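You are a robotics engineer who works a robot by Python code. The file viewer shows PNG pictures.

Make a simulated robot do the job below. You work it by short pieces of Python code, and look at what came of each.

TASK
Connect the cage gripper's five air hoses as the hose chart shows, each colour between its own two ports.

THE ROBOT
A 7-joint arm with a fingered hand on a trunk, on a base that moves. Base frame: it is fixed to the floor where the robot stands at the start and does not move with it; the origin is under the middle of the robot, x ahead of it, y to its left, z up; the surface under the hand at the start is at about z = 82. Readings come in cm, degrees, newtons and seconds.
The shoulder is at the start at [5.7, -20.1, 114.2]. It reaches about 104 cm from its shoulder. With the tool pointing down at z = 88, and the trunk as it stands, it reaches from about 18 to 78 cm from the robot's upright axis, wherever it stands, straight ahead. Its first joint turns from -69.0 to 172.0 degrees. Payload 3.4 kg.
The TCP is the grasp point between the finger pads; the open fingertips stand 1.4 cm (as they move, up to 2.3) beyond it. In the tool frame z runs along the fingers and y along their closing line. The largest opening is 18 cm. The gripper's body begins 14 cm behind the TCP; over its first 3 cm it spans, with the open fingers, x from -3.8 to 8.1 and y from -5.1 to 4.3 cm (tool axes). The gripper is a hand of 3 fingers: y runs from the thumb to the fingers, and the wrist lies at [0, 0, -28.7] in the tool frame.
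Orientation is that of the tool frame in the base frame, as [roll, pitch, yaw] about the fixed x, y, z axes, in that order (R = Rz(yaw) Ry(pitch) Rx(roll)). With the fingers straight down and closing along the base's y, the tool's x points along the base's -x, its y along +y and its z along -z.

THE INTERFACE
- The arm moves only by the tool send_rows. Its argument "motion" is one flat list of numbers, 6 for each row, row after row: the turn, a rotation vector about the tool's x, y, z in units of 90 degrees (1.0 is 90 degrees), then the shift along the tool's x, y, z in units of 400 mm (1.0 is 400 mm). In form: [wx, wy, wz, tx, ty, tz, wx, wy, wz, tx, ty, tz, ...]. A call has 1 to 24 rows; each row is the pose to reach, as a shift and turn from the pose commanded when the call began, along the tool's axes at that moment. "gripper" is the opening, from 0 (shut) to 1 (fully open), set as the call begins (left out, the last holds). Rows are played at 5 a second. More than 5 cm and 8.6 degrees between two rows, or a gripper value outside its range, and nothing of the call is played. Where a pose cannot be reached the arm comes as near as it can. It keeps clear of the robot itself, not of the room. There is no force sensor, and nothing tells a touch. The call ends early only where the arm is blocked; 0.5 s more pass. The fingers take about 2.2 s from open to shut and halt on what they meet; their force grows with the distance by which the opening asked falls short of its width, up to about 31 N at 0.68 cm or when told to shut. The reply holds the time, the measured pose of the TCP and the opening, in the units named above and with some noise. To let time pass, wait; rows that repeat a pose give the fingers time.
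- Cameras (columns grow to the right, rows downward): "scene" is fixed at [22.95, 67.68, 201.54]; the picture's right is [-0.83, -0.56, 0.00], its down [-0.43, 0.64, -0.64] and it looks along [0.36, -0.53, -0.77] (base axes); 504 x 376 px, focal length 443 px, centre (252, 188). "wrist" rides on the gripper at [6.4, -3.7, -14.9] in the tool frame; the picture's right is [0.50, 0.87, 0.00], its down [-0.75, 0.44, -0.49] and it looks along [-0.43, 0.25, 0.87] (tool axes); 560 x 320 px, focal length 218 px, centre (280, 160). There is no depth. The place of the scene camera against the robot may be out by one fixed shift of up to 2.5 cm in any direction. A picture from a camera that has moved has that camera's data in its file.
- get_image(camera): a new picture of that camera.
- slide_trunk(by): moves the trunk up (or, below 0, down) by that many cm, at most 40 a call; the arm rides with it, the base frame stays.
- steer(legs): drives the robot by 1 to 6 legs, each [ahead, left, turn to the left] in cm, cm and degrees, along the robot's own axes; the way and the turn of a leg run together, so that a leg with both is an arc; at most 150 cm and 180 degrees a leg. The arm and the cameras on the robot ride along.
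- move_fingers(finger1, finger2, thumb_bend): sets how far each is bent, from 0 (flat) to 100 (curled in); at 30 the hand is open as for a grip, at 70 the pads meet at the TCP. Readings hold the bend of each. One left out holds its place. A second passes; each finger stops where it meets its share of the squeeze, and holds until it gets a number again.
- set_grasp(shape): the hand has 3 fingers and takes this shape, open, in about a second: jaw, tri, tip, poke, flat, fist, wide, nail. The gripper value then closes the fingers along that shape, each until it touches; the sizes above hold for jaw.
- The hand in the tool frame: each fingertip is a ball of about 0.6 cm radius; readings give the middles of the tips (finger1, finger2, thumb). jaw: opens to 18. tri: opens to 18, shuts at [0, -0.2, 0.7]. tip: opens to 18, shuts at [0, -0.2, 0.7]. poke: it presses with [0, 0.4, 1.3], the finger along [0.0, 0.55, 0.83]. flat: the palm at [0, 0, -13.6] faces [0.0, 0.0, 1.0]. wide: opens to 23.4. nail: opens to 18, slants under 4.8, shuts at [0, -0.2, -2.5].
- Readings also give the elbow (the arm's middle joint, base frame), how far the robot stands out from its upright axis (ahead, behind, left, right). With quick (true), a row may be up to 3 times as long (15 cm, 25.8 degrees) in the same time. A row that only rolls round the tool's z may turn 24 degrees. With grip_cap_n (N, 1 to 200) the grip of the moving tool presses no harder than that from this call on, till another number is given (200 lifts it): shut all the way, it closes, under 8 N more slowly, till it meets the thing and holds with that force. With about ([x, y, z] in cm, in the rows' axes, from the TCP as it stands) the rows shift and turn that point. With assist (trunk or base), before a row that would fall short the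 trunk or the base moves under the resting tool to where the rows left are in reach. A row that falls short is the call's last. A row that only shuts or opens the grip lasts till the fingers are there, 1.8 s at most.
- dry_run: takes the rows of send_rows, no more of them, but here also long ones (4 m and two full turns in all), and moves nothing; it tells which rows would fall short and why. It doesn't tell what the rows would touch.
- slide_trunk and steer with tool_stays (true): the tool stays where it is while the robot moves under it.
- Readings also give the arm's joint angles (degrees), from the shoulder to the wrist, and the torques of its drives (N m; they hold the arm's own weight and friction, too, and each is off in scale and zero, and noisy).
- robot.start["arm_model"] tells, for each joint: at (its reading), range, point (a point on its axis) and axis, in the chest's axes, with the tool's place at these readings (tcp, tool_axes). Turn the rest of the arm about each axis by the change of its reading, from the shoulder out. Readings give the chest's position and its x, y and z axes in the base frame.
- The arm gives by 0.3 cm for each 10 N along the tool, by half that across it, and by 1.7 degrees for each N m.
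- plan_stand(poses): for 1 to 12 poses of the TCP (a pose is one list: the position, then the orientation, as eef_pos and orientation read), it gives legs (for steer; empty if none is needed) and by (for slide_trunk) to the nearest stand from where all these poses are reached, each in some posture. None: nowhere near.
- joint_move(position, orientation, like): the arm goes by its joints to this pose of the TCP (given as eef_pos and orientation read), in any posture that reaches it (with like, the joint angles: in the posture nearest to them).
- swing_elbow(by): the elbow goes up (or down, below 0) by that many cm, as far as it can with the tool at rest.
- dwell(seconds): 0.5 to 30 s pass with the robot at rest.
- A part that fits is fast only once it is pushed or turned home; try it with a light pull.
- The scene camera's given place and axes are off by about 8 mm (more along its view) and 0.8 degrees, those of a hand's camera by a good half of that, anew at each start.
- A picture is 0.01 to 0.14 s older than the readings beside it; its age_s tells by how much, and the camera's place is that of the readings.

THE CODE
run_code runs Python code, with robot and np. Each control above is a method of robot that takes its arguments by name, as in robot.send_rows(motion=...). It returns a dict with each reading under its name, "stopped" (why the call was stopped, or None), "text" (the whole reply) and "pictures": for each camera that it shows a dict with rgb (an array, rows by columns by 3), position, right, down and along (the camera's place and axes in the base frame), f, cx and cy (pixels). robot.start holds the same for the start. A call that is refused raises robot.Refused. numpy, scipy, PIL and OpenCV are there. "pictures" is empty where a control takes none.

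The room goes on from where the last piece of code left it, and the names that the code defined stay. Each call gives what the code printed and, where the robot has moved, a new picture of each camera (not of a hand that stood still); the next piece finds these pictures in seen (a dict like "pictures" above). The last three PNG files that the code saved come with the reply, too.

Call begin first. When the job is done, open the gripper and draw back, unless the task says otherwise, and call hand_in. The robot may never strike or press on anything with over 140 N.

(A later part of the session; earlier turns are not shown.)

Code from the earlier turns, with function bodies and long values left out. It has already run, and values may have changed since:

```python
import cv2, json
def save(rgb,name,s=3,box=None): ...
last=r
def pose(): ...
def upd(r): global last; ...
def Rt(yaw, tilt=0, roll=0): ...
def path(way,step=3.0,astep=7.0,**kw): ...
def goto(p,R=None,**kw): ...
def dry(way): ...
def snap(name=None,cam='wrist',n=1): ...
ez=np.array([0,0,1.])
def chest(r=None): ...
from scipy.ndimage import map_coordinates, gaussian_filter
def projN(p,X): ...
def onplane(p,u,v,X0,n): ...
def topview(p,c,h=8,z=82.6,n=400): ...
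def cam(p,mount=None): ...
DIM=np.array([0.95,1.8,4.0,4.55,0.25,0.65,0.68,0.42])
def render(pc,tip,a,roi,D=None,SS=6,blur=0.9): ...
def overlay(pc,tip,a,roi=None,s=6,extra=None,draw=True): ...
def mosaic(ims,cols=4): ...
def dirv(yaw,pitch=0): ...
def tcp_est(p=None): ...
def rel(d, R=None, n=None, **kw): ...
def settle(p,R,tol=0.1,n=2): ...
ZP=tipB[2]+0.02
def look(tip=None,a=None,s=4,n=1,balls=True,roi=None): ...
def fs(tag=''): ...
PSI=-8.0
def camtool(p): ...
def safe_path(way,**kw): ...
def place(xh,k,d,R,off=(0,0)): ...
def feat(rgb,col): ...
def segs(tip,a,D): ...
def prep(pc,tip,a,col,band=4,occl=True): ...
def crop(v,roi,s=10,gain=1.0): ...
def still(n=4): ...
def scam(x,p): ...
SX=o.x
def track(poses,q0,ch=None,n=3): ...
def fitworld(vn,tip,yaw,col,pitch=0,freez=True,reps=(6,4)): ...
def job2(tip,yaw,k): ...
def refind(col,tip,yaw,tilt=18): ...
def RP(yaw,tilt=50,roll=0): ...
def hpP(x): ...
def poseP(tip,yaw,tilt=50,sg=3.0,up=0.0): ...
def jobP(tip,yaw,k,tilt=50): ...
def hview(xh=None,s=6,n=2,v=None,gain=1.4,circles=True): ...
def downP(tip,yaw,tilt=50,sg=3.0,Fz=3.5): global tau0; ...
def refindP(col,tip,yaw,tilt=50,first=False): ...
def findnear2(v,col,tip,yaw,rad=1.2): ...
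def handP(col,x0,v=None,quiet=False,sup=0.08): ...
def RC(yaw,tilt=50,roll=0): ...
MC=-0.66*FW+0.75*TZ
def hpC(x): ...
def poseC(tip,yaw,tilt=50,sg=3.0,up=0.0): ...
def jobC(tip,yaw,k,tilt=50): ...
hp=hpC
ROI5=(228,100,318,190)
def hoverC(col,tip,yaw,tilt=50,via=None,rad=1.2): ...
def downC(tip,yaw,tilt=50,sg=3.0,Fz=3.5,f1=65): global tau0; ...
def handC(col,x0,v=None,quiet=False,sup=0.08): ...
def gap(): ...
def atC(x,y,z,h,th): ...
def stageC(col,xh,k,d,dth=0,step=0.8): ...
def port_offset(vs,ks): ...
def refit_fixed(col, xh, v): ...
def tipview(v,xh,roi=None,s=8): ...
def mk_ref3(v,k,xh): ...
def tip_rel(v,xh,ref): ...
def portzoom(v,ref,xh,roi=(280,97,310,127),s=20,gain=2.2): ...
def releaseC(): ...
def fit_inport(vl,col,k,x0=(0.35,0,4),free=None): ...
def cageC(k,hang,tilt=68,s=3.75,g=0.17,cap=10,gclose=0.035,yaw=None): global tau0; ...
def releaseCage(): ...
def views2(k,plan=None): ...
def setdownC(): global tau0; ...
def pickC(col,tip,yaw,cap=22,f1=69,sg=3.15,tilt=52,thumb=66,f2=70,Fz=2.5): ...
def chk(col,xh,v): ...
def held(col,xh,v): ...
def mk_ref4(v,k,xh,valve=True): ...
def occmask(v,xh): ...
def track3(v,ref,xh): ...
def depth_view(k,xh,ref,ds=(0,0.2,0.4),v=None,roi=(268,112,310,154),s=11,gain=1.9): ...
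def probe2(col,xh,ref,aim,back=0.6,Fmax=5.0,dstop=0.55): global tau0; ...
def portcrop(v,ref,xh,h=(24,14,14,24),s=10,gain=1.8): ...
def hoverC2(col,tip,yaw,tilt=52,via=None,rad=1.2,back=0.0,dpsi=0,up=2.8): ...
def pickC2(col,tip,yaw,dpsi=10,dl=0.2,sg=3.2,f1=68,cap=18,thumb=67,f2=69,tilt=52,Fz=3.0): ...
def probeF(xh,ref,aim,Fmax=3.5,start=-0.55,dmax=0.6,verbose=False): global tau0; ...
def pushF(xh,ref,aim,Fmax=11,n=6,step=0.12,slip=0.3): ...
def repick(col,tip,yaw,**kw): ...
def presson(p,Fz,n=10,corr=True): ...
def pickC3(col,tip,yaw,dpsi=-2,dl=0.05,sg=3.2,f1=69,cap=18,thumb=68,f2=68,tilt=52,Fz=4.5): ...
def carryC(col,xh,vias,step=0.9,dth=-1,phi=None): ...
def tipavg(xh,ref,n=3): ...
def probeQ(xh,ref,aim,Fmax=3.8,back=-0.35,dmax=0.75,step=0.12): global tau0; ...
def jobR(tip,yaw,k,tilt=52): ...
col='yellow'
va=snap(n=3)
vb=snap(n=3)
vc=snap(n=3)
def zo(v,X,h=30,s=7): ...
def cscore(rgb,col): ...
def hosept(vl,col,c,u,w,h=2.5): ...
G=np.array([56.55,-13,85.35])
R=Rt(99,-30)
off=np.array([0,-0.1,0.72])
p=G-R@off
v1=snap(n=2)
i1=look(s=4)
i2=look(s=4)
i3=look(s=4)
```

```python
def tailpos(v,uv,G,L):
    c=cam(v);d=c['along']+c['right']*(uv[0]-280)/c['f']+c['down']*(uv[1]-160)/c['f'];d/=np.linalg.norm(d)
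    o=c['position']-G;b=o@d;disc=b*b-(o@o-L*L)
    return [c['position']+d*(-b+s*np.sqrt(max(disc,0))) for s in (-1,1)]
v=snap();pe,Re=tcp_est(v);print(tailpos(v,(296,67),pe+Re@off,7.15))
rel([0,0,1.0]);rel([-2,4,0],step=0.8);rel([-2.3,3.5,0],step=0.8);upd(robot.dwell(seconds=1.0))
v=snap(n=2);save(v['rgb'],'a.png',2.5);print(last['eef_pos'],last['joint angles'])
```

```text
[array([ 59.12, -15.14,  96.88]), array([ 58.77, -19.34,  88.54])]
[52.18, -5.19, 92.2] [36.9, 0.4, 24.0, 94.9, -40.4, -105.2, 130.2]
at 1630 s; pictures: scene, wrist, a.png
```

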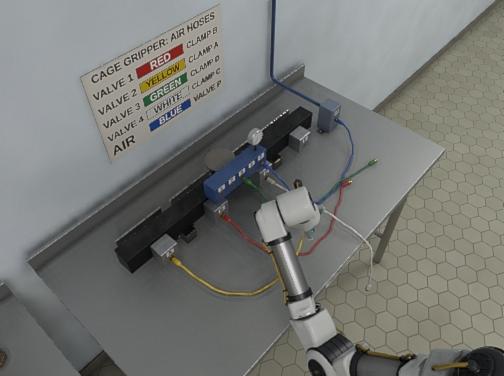

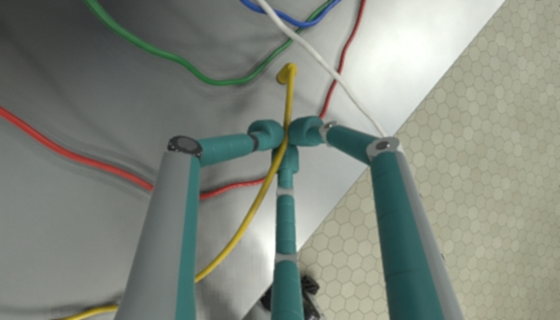

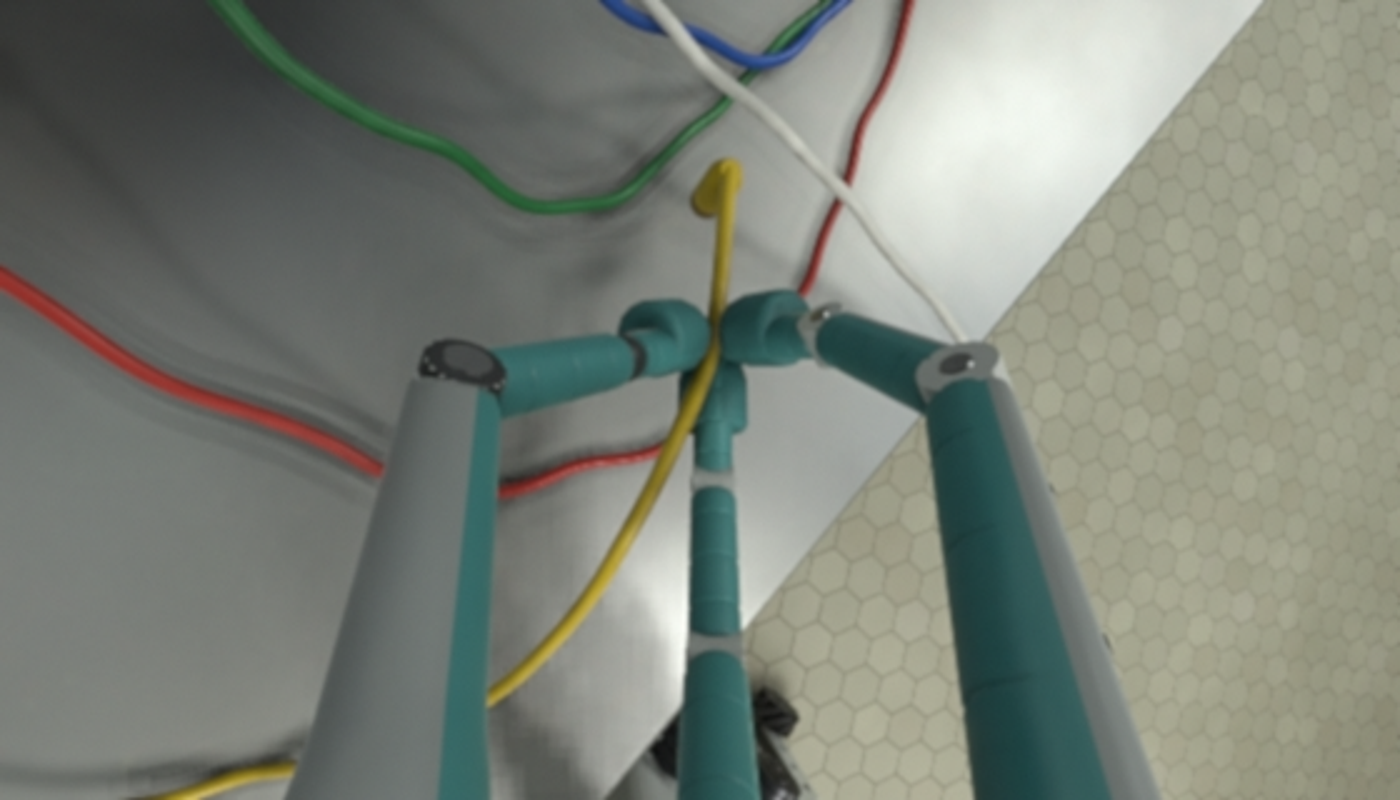

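```python
pe,Re=tcp_est(v);T=tailpos(v,(291.5,66),pe+Re@off,7.15)[1];print(T,tailpos(v,(281.5,82),T,3.3))
rel([52.6-T[0],-12.6-T[1],0],step=0.6);ims=[]
rel([0,0,86.2-T[2]],step=0.5);ims.append(snap()['rgb'])
for dy,dz in [(1.5,-0.3),(1.5,-0.9),(1.0,-1.3)]:
    rel([0,dy,dz],step=0.4);ims.append(snap()['rgb'])
print(last['eef_pos'])
save(mosaic([cv2.resize(np.clip(i[20:170,210:370]*1.2,0,255).astype(np.uint8),None,fx=3,fy=3,interpolation=cv2.INTER_CUBIC) for i in ims],4),'a.png',1)
```

```text
[ 54.88 -11.79  89.48] [array([54.85, -9.2 , 91.53]), array([ 54.67, -11.36,  86.21])]
[49.77, -2.15, 86.7]
at 1640 s; pictures: scene, wrist, a.png
```

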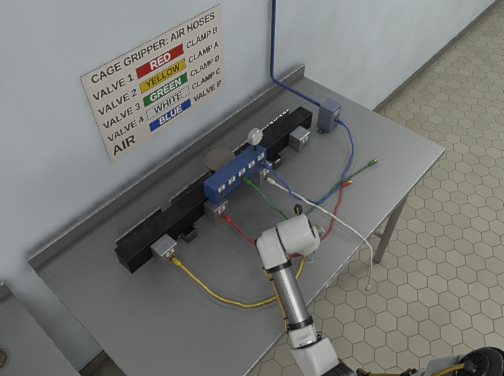

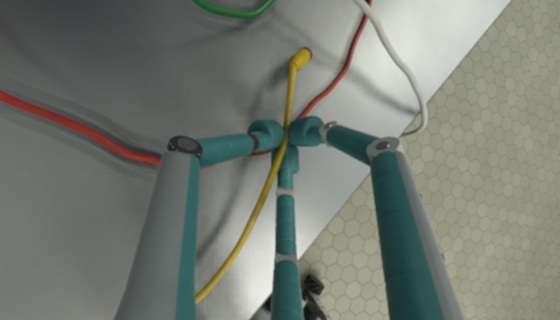

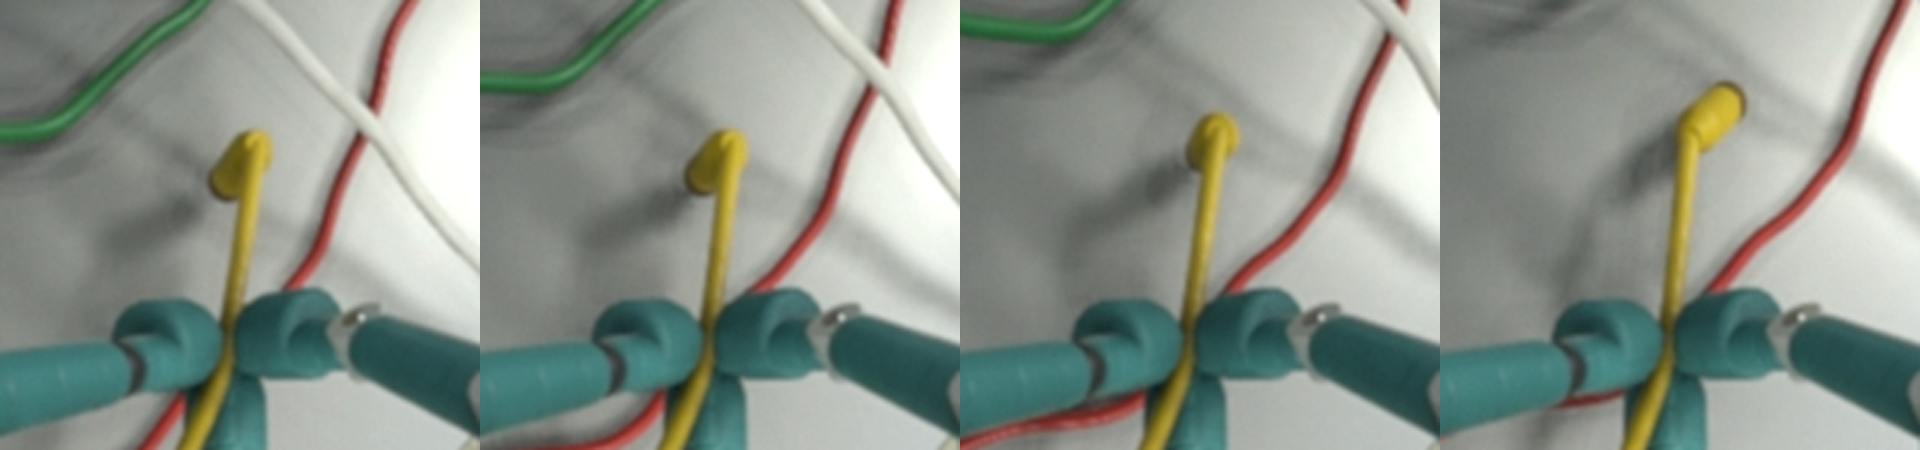

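```python
ims=[]
for d in [(-0.8,1.0,-1.2),(0.3,0.5,-1.1)]:
    rel(d,step=0.4);ims.append(snap()['rgb'])
upd(robot.send_rows(motion=[0]*12,gripper=0.2));ims.append(snap()['rgb'])
rel([0,1,4],step=0.8);ims.append(snap()['rgb'])
print(last['eef_pos'],last['joint angles'])
save(mosaic([cv2.resize(np.clip(i[10:170,210:370]*1.2,0,255).astype(np.uint8),None,fx=2.8,fy=2.8,interpolation=cv2.INTER_CUBIC) for i in ims],4),'a.png',1)
```

```text
[49.23, 0.32, 88.21] [30.9, -9.7, 25.6, 101.4, -46.7, -101.0, 130.1]
at 1646 s; pictures: scene, wrist, a.png
```

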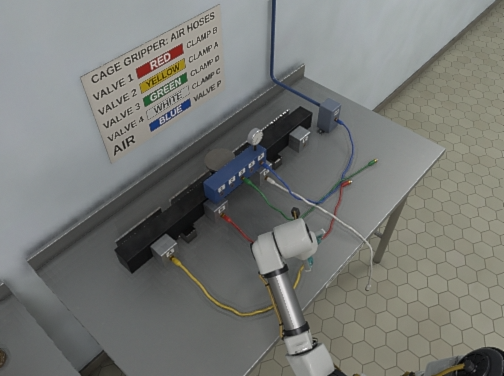

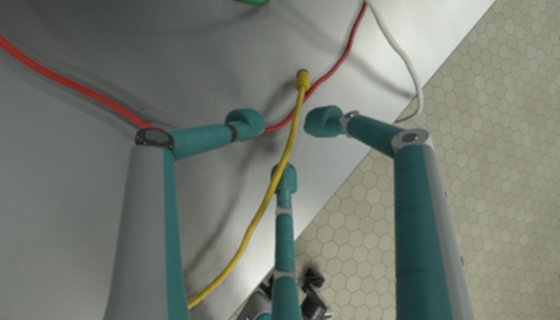

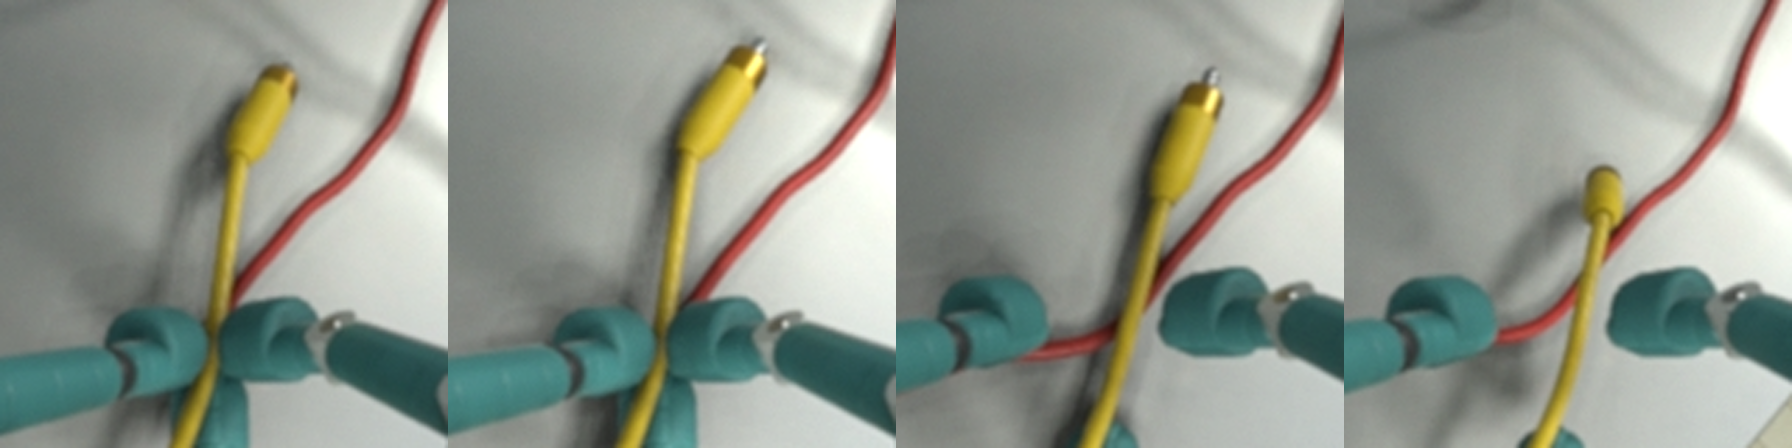

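```python
ims=[]
def gr(): 
    i=snap()['rgb'];return cv2.resize(np.clip(i[0:190,190:380]*1.2,0,255).astype(np.uint8),None,fx=2.4,fy=2.4,interpolation=cv2.INTER_CUBIC)
rel([0,-2.5,-3.4],step=0.6);ims.append(gr())
rel([6.5,-0.5,0],step=0.5);ims.append(gr())
upd(robot.dwell(seconds=1.0))
rel([-2.5,0,0],step=0.3);ims.append(gr())
rel([-1.5,0,0],step=0.3);ims.append(gr())
print(last['eef_pos'])
save(mosaic(ims,4),'a.png',1)
```

```text
[51.84, -2.58, 84.92]
at 1657 s; pictures: scene, wrist, a.png
```

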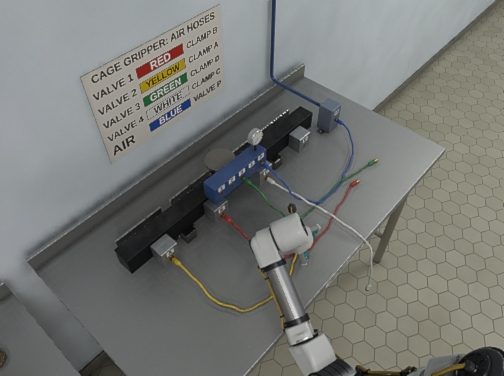

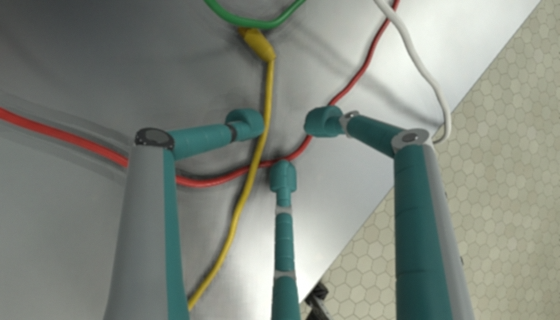

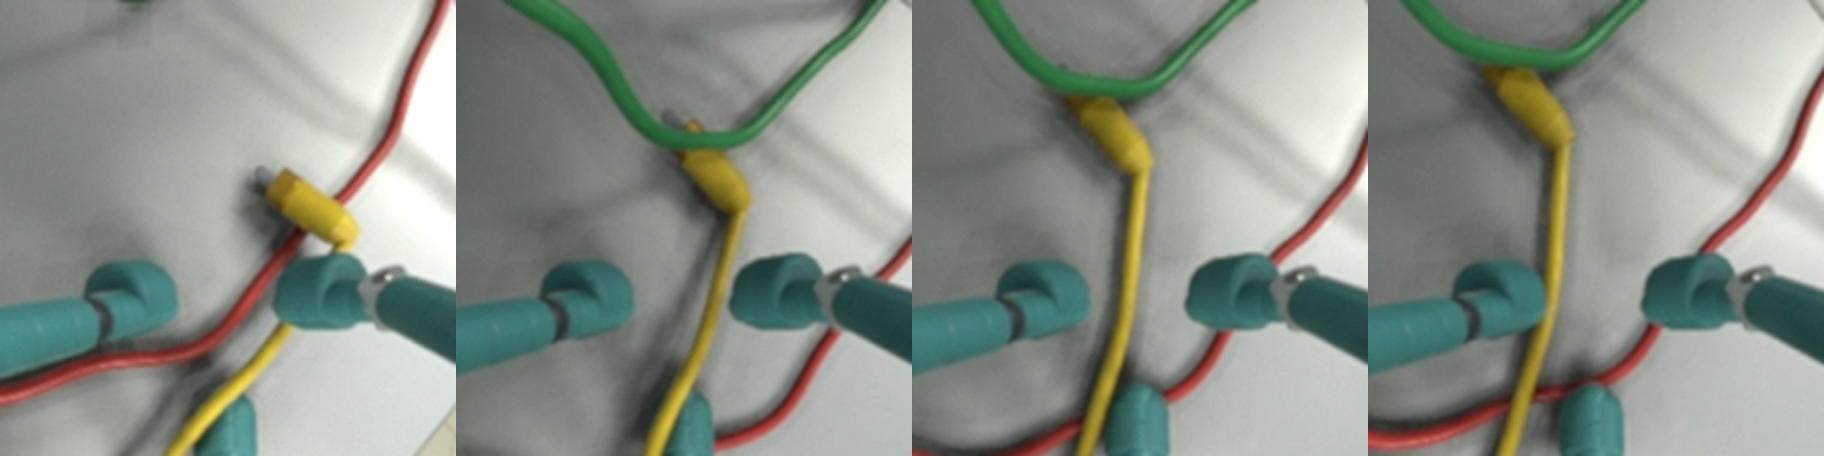

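```python
rel([0.6,0,0]);rel([0,0,2.5],step=0.6);v1=snap(n=3);rel([2,-3,2.5],step=0.8);v2=snap(n=3)
c=cam(v1);print([onplane(c,*uv,np.array([0,0,ZP]),ez) for uv in [(243,28),(273,57)]] if False else '')
save(mosaic([np.clip(topview(cam(v),(55,-6),h=10,n=600)*1.3,0,255).astype(np.uint8) for v in (v1,v2)],2),'a.png',1.3)
```

```text
at 1661 s; pictures: scene, wrist, a.png
```

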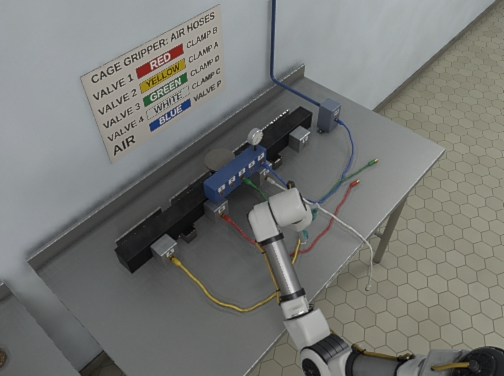

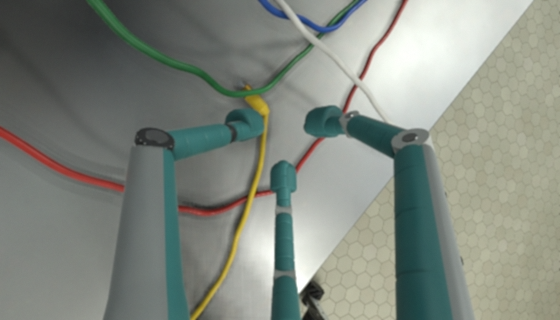

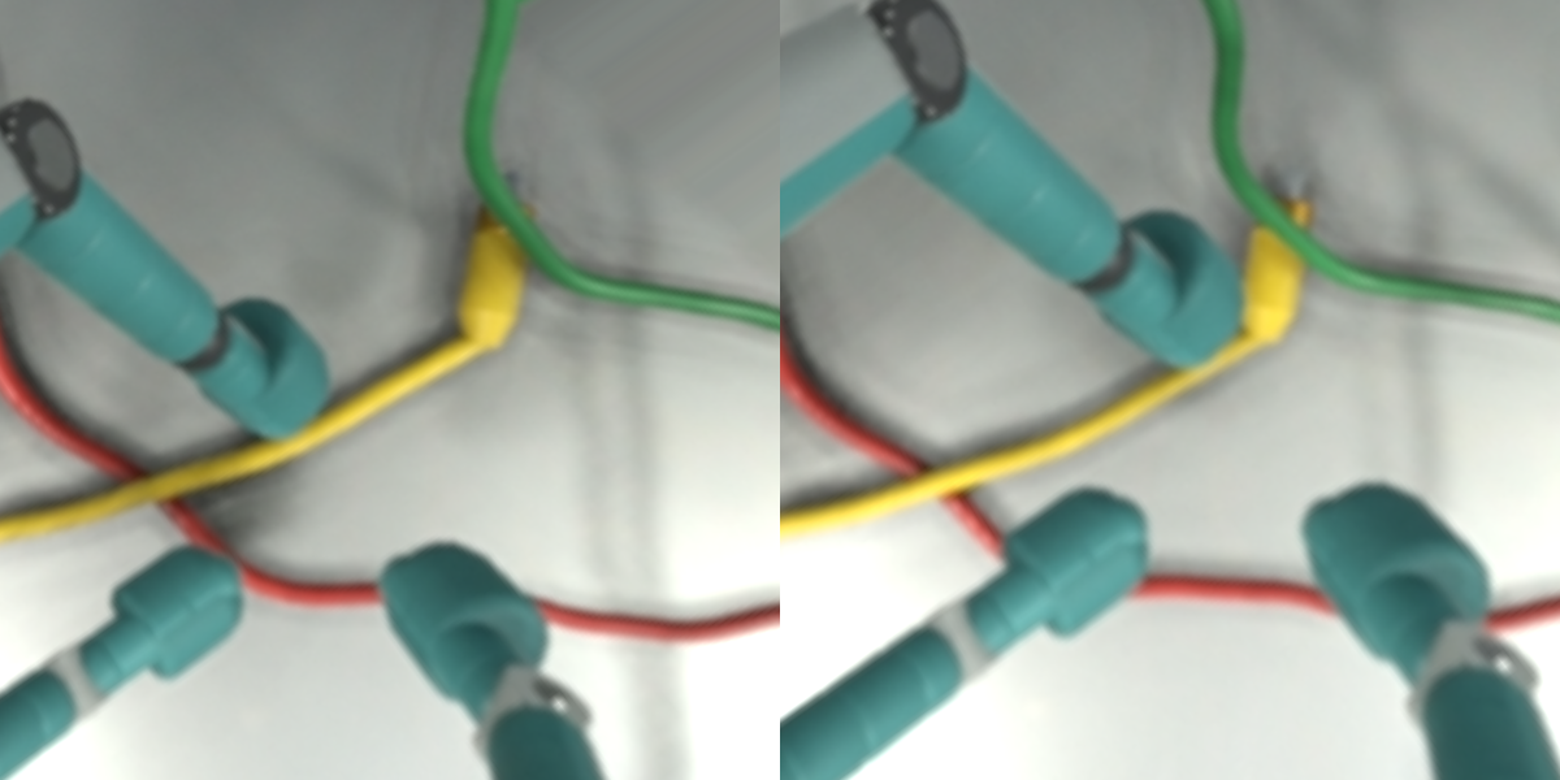

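```python
def hoverF(col,tip,yaw,tilt=45,via=None,rad=1.2,back=1.0,up=3.2,f1=35,fit=True):
    upd(robot.move_fingers(finger1=f1,finger2=61,thumb_bend=60))
    p,R=poseC(np.array(tip)-back*dirv(yaw),yaw,tilt,up=up)
    safe_path((via or [])+[(p+[0,0,4],R)],step=1.6,astep=4.5);settle(p+[0,0,4],R,tol=0.4,n=1);goto(p,R,step=1);settle(p,R,tol=0.12)
    v=snap(n=3)
    if fit: tip,yaw,im=findnear2(v,col,tip,yaw,rad=rad)
    save(mosaic([np.clip(overlay(cam(v),tip,dirv(yaw),ROI5,s=6,draw=d)*1.2,0,255).astype(np.uint8) for d in (True,False)],2),'b.png',1.0)
    return tip,yaw
rel([0,0,5],step=1.2)
tip,yaw=hoverF(col,np.array([60.5,-9.2,ZP]),-12,rad=0.3);print(last['fingertips'],last['joint angles'])
```

```text
plug [ 60.74  -9.53  82.69 -18.04  -0.07] score 0.62 from guess [ 0.24 -0.33 -0.  ]
[[7.38, 4.24, 0.81], [-2.26, 1.31, 0.76], [-0.03, -2.87, 0.69]] [11.1, 17.3, 30.6, 108.0, 22.3, -80.7, 47.2]
at 1671 s; pictures: scene, wrist, b.png
```

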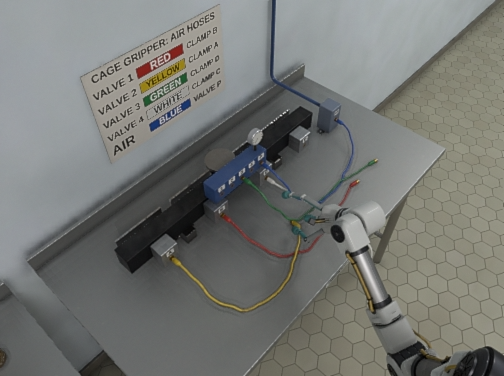

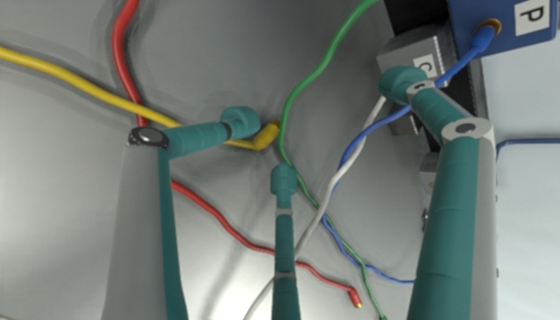

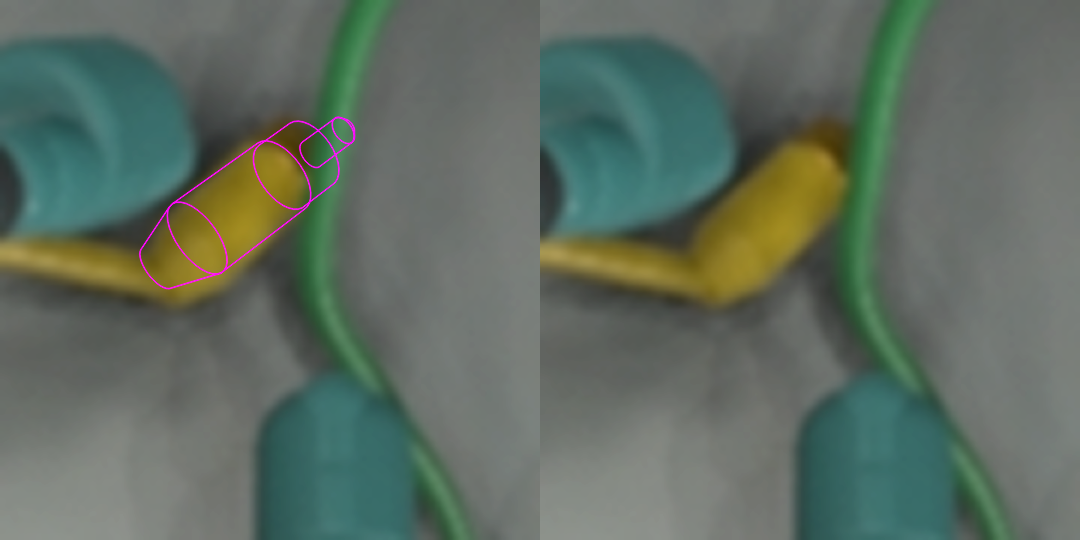

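```python
FLOP=[True]
_prep0=prep
def prep(pc,tip,a,col,band=4,occl=True):
    pc_,roi,M,F=_prep0(pc,tip,a,col,band,occl)
    x0,y0,x1,y1=roi;rgb=pc['rgb'][y0:y1,x0:x1]
    if FLOP[0]:
        yy,xx=np.mgrid[y0:y1,x0:x1]+0.5
        ua,ub=projN(pc,np.array([tip-a*(DIM[3]-0.15),tip-a*(DIM[3]+1.0)]));d=ub-ua
        M=M&(((xx-ua[0])*d[0]+(yy-ua[1])*d[1])<0)
    for c in ('green','blue'):
        if c!=col and FLOP[0]:
            O=(cscore(rgb,c)>0.07)&(rgb[...,2]<0.75*rgb[...,1] if c=='green' else True)
            if c=='blue' and O.mean()>0.3: continue
            M=M&~(cv2.dilate(O.astype(np.uint8),np.ones((3,3),np.uint8))>0)
    return pc,roi,M,feat(rgb,col)[M]
v3=snap(n=3)
x,s=fitworld([v3,v2,v1],np.array([60.5,-9.2,ZP]),-12,col,freez=False);print(x,s)
x,s=fitworld([v3],x[:3],x[3],col,freez=False);print(x,s);tip,yaw=x[:3].copy(),x[3]
save(np.clip(overlay(cam(v3),tip,dirv(yaw),ROI5,s=6)*1.3,0,255),'a.png',1)
for xx in (58.5,60,62,64,66): print(hosept([v1,v2,v3][1:],'green',[xx,-8.5,86],[0,1,0],[0,0,1],h=4))
for yy in (-10,-11,-12,-14): print(hosept([v1,v2,v3],'green',[57.5,yy,84],[1,0,0],[0,0,1],h=2))
```

```text
[ 60.61  -9.19  82.69 -11.61  -0.65] 0.05243699631912227
[ 60.57  -9.21  82.7  -11.57  -0.1 ] 0.0504345713362966
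(array([58.5 , -9.1 , 84.05]), np.float64(0.14333410275709058))
(array([60.  , -7.15, 85.7 ]), np.float64(0.13544029673985644))
(array([62.  , -6.4 , 88.05]), np.float64(0.13135277549741572))
(array([64.  , -5.35, 89.8 ]), np.float64(0.12032115197700388))
(array([66.  , -5.25, 89.95]), np.float64(0.09787331858117601))
(array([ 58.1, -10. ,  83.3]), np.float64(0.12128567760039477))
(array([ 57.85, -11.  ,  82.7 ]), np.float64(0.09397125087125192))
(array([ 57.65, -12.  ,  82.7 ]), np.float64(0.09263376269248885))
(array([ 57.25, -14.  ,  83.1 ]), np.float64(0.05612652839880482))
at 1671 s; pictures: a.png
```

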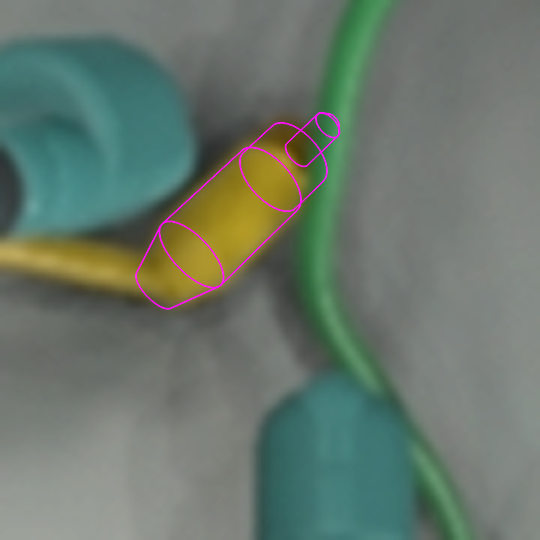

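```python
def pickF(col,tip,yaw,dpsi=-2,dl=0.0,sg=3.1,f1=35,cap=18,thumb=68,f2=68,tilt=45,Fz=2.8,lift=(0,0.6,0,0.8)):
    G=np.array(tip)-dirv(yaw)*sg-dl*dirv(yaw+90);y2=yaw-dpsi;t2=G+dirv(y2)*sg
    upd(robot.send_rows(motion=[0]*6,grip_cap_n=cap))
    downC(t2,y2,tilt,sg,Fz=1.8,f1=f1)
    upd(robot.move_fingers(thumb_bend=66,finger2=66))
    presson(poseC(t2,y2,tilt,sg)[0],Fz,corr=False,n=4)
    ims=[hview()]
    upd(robot.move_fingers(thumb_bend=thumb,finger2=f2));upd(robot.dwell(seconds=0.5));fs();ims.append(hview())
    rel(-lift[0]*dirv(yaw)+[0,0,lift[1]],step=0.25);fs();ims.append(hview())
    rel(-lift[2]*dirv(yaw)+[0,0,lift[3]],step=0.4);fs();xh,im,v=handC(col,[0,0,sg,dpsi,tilt]);ims.append(im);print('gap %.2f'%gap(),still(3),'held %.2f'%held(col,xh,v))
    save(mosaic(ims,4),'a.png',1.1)
    return xh
xh=pickF(col,tip,yaw,sg=3.25,lift=(0,0.55,3.0,0.4))
```

```text
tips z [89.33 82.78 82.7 ] F [0.1 0.1 3.2] off (fwd,left) [ 0.01 -0.03] [[7.38, 4.24, 0.81], [-1.42, 0.91, 0.75], [0.03, -1.71, 0.81]]
tips z [89.19 82.64 82.75] F [-0.8 -0.1  3.4] [[7.38, 4.24, 0.81], [-1.36, 0.74, 0.72], [0.06, -1.36, 0.77]] steps 1
 [57.43, -8.52, 83.77] [35.0, 67.0, 70.0] [[7.38, 4.24, 0.81], [-0.88, 0.93, 0.87], [-0.03, -1.21, 1.05]] 7.67 F [-0.87  1.82  5.1 ]
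 [57.44, -8.75, 84.25] [35.0, 66.0, 66.0] [[7.38, 4.24, 0.81], [-1.82, 0.26, 0.68], [-0.02, -1.58, 0.72]] 7.94 F [ 3.07 -2.34 -1.38]
 [54.43, -8.09, 84.64] [35.0, 70.0, 67.0] [[7.38, 4.24, 0.81], [-0.34, 0.5, 0.52], [-0.07, -1.71, 0.95]] 7.99 F [ 6.42 -3.65 -1.52]
hand [ 0.39  0.18  3.13 11.2  40.91 -0.  ] (mid 0.42 0.14) res 0.113 | world tip [57.55 -7.52 83.94] yaw 1.8 pitch 4.1
gap 2.27 [0.004, 0.005] held 1.21
at 1692 s; pictures: scene, wrist, a.png
```

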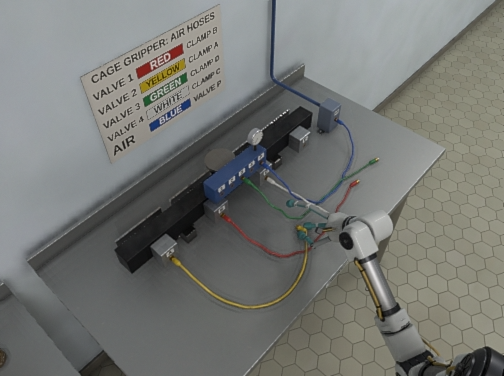

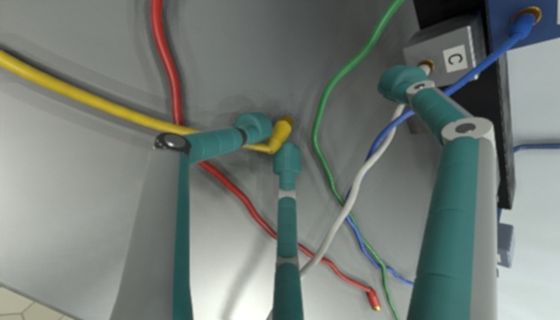

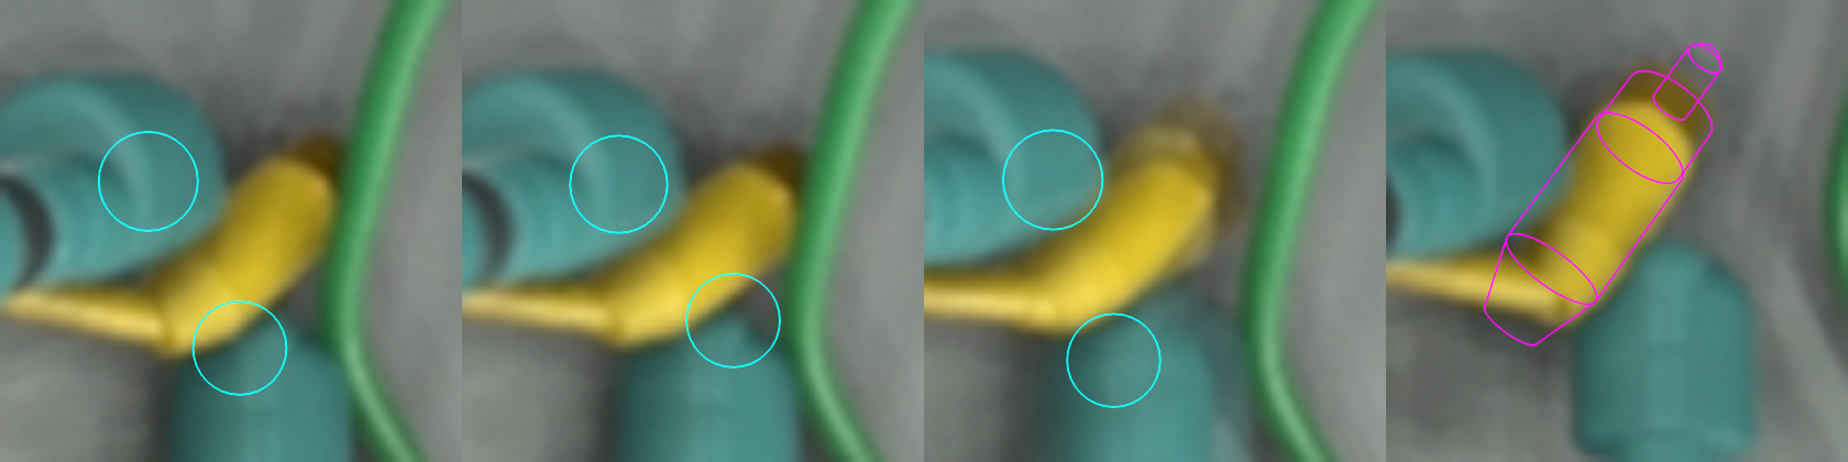

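```python
rel([0,0,2.0],step=0.5);fs();v=snap(n=6);ims=[crop(v,(255,105,305,165),9,1.4)]
for ph in (42,52,62):
    x,im,_=handC(col,[0,0,3.1,11,ph],v=v);ims.append(np.clip(overlay(camtool(v),*hp(x),(255,105,305,165),s=9)*1.4,0,255).astype(np.uint8))
save(mosaic(ims,4),'a.png',1)
```

```text
[54.57, -8.07, 86.54] [35.0, 70.0, 67.0] [[7.38, 4.24, 0.81], [-0.34, 0.5, 0.52], [-0.07, -1.71, 0.95]] 7.99 F [ 3.62 -1.53 -0.83]
hand [ 0.4   0.14  3.14  9.98 38.11 -0.11] (mid 0.42 0.13) res 0.128 | world tip [57.64 -7.57 86.07] yaw 0.6 pitch 6.9
hand [ 0.42  0.22  3.18  7.14 46.94 -0.02] (mid 0.42 0.15) res 0.116 | world tip [57.72 -7.72 85.67] yaw -2.3 pitch -1.8
hand [ 0.33  0.21  3.36  7.01 52.7  -0.05] (mid 0.42 0.17) res 0.091 | world tip [57.88 -7.82 85.31] yaw -2.4 pitch -7.6
at 1693 s; pictures: scene, wrist, a.png
```

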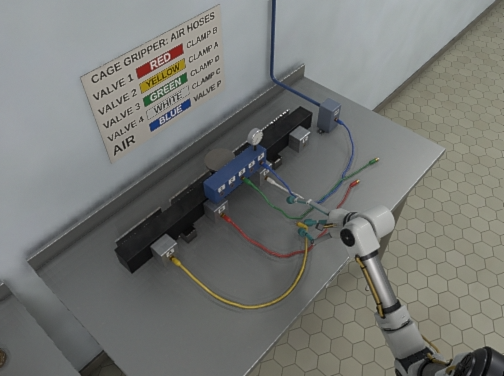

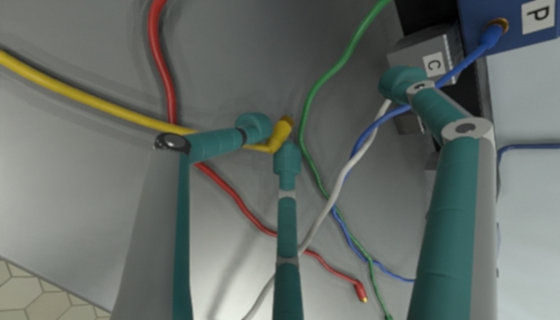

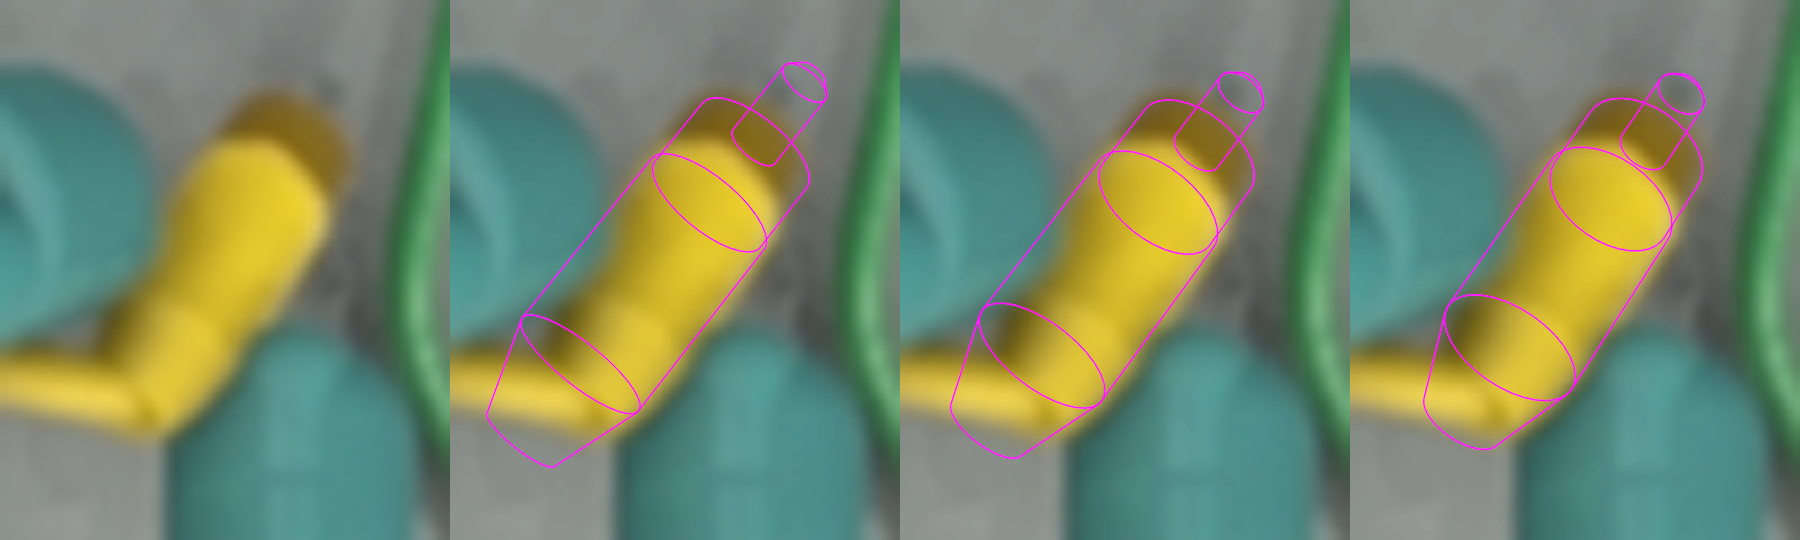

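```python
_segs0=segs
def segs(tip,a,D):
    o=_segs0(tip,a,D)
    return o[:-1] if FLOP[0] else o
def prep(pc,tip,a,col,band=4,occl=True):
    pc_,roi,M,F=_prep0(pc,tip,a,col,band,occl)
    x0,y0,x1,y1=roi;rgb=pc['rgb'][y0:y1,x0:x1]
    if FLOP[0]:
        # blank out the hose: own-colour blobs just outside the outline near the tail
        A=render(pc,tip,a,roi).sum(-1)>0.5;A1=cv2.dilate(A.astype(np.uint8),np.ones((3,3),np.uint8))>0
        yy,xx=np.mgrid[y0:y1,x0:x1]+0.5;ut=projN(pc,tip-a*(DIM[3]+0.15));near=np.hypot(xx-ut[0],yy-ut[1])<13
        if col!='white':
            S=cscore(rgb,col);H=(S>0.45*np.percentile(S[A],70))&near&~(cv2.dilate(A.astype(np.uint8),np.ones((5,5),np.uint8))>0)
            M=M&~(cv2.dilate(H.astype(np.uint8),np.ones((7,7),np.uint8))>0)
        for c in ('green','blue','red','yellow'):
            if c==col or c=='yellow': continue
            O=(cscore(rgb,c)>(0.07 if c!='red' else 0.2))&(rgb[...,2]<0.75*rgb[...,1] if c=='green' else True)&~A
            if c=='blue' and O.mean()>0.15: continue
            M=M&~(cv2.dilate(O.astype(np.uint8),np.ones((3,3),np.uint8))>0)
    return pc,roi,M,feat(rgb,col)[M]
def handF(col,x0,v=None,rep=3,s=9,quiet=False):
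    v=v or snap(n=5);x=np.array(x0,float)[:5]
    for i in range(rep): x,im,_=handC(col,x,v=v,quiet=quiet or i<rep-1,sup=0.12)
    return x,np.clip(overlay(camtool(v),*hp(x),(255,105,305,165),s=s)*1.4,0,255).astype(np.uint8),v
ims=[]
for ph in (48,58,68):
    x,im,_=handF(col,[0,0,3.3,9,ph],v=v);ims.append(im)
pr=prep(camtool(v),*hp(x),col);ims.append(cv2.resize(np.uint8(pr[2][...,None]*np.clip(v['rgb'][pr[1][1]:pr[1][3],pr[1][0]:pr[1][2]]*1.4,0,255)),None,fx=8,fy=8,interpolation=cv2.INTER_NEAREST))
save(mosaic(ims,4),'a.png',1)
```

```text
hand [ 0.32  0.27  3.45  5.56 58.38  0.  ] (mid 0.42 0.16) res 0.072 | world tip [57.94 -7.92 85.02] yaw -3.7 pitch -13.2
hand [ 0.32  0.27  3.45  5.49 58.37  0.  ] (mid 0.42 0.16) res 0.073 | world tip [57.94 -7.92 85.02] yaw -3.8 pitch -13.2
hand [ 0.3   0.24  3.48  5.7  58.25  0.  ] (mid 0.42 0.16) res 0.072 | world tip [57.96 -7.93 85.  ] yaw -3.6 pitch -13.1
at 1693 s; pictures: a.png
```

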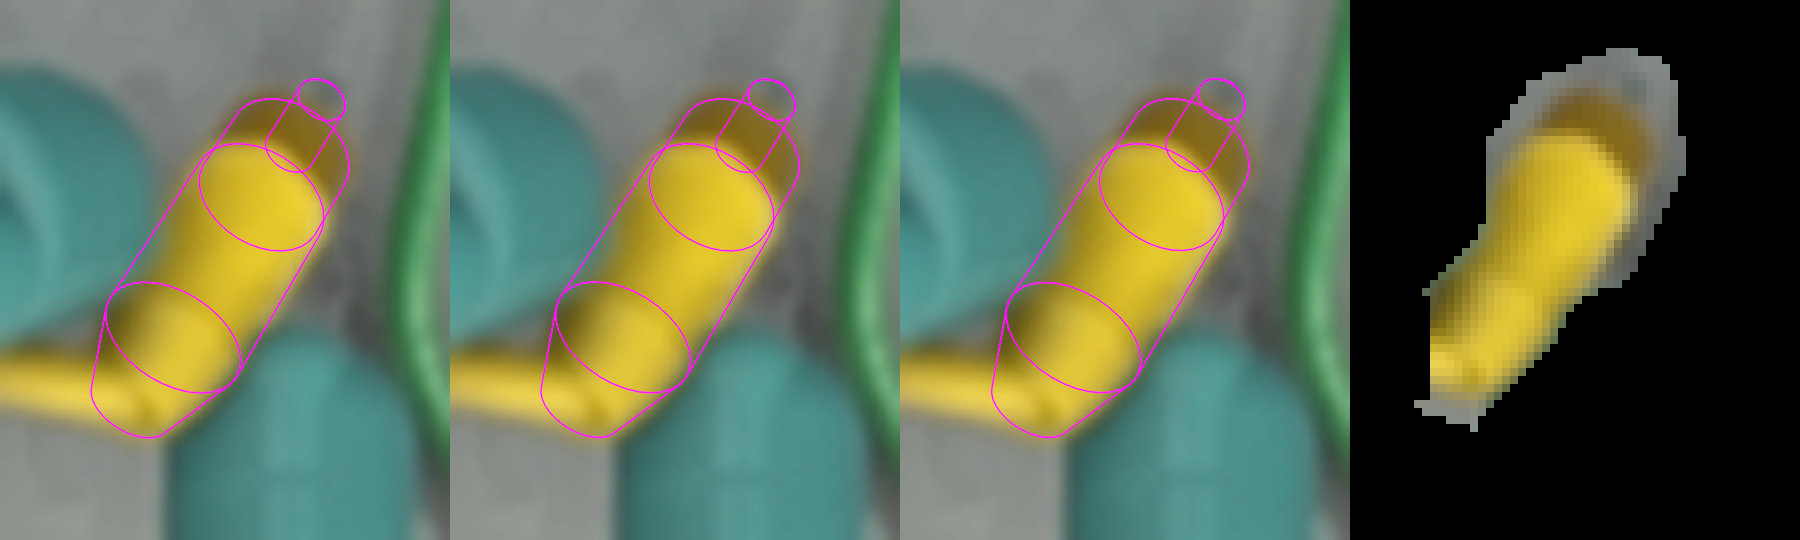

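```python
def carryF(col,xh,vias,step=0.9,dth=0):
    ims=[]
    def W(xh,via):
        x,y,z,h=via;R=RC(h-xh[3],xh[4]+dth);return (np.array([x,y,z],float)-R@MC,R)
    t=dry([W(xh,v) for v in vias])
    if not t.startswith('every'): print(t);raise RuntimeError('reach')
    for via in vias:
        path([W(xh,via)],step=step,astep=3.0)
        x2,im,v=handF(col,xh,rep=2,s=6,quiet=True);ims.append(im);h=held(col,x2,v)
        print(via,np.array(last['fingertips'])[1:].ravel(),'gap %.2f'%gap(),x2[:5],'held %.2f'%h)
        if gap()<1.95 or (col!='white' and h<0.35): save(mosaic(ims,5),'a.png',1);raise RuntimeError('lost')
        xh=x2
    save(mosaic(ims,5),'a.png',1)
    return xh
xh=x;k='2'
xh=carryF(col,xh,[(55.5,-6,88,-8),(60,-3.5,91.5,-8),(65.5,-1.5,94.5,-8),(70.3,-0.8,95.4,-8)])
```

```text
(55.5, -6, 88, -8) [-0.34  0.5   0.52 -0.07 -1.71  0.95] gap 2.27 [ 0.31  0.28  3.45  5.97 58.51] held 1.19
(60, -3.5, 91.5, -8) [-0.34  0.5   0.52 -0.07 -1.71  0.95] gap 2.27 [ 0.32  0.28  3.46  6.05 58.71] held 1.19
(65.5, -1.5, 94.5, -8) [-0.34  0.5   0.52 -0.07 -1.71  0.95] gap 2.27 [ 0.33  0.28  3.44  5.64 57.66] held 1.19
(70.3, -0.8, 95.4, -8) [-0.34  0.5   0.52 -0.07 -1.71  0.95] gap 2.27 [ 0.35  0.29  3.37  6.59 54.21] held 1.19
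at 1701 s; pictures: scene, wrist, a.png
```

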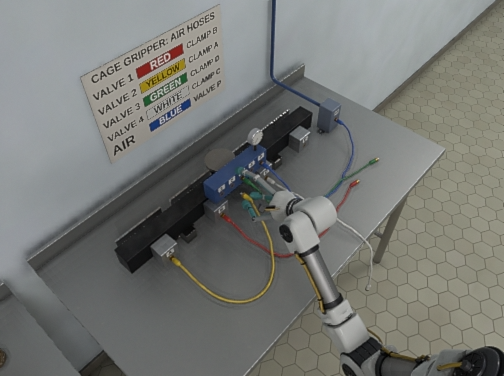

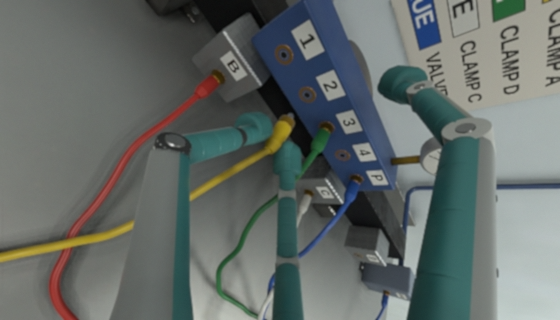

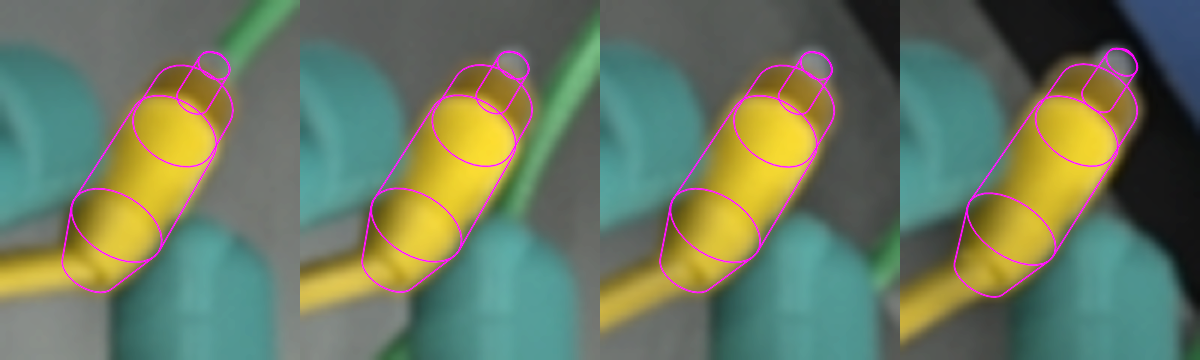

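```python
xh=np.array([0.32,0.28,3.45,5.85,58.3,0])
v=snap(n=8);r_=(275,106,302,133)
ims=[crop(v,r_,20,1.6),np.clip(overlay(camtool(v),*hp(xh),r_,s=20)*1.6,0,255).astype(np.uint8)]
R=RC(PSI-xh[3],xh[4]);p,R=place(xh,k,1.6,R);safe_path([(p,R)],step=0.7,astep=3);fs()
v=snap(n=8);chk(col,xh,v)
ref=mk_ref3(v,k,xh);print(tip_rel(v,xh,ref))
ims.append(np.clip(overlay(camtool(v),*hp(xh),(275,96,312,133),s=15)*1.6,0,255).astype(np.uint8))
save(mosaic(ims,3),'a.png',1)
```

```text
[72.03, -1.39, 96.13] [35.0, 70.0, 67.0] [[7.38, 4.24, 0.81], [-0.34, 0.5, 0.52], [-0.07, -1.71, 0.95]] 7.99 F [-11.67  -3.29  -1.38]
port offset [ 0.06 -0.09  0.1 ] px 0.02 ['1', '2', '4']
(array([-1.82,  0.26, -0.13]), array([1., 0., 0.]), np.float64(3.828976055443864e-15))
at 1702 s; pictures: scene, wrist, a.png
```

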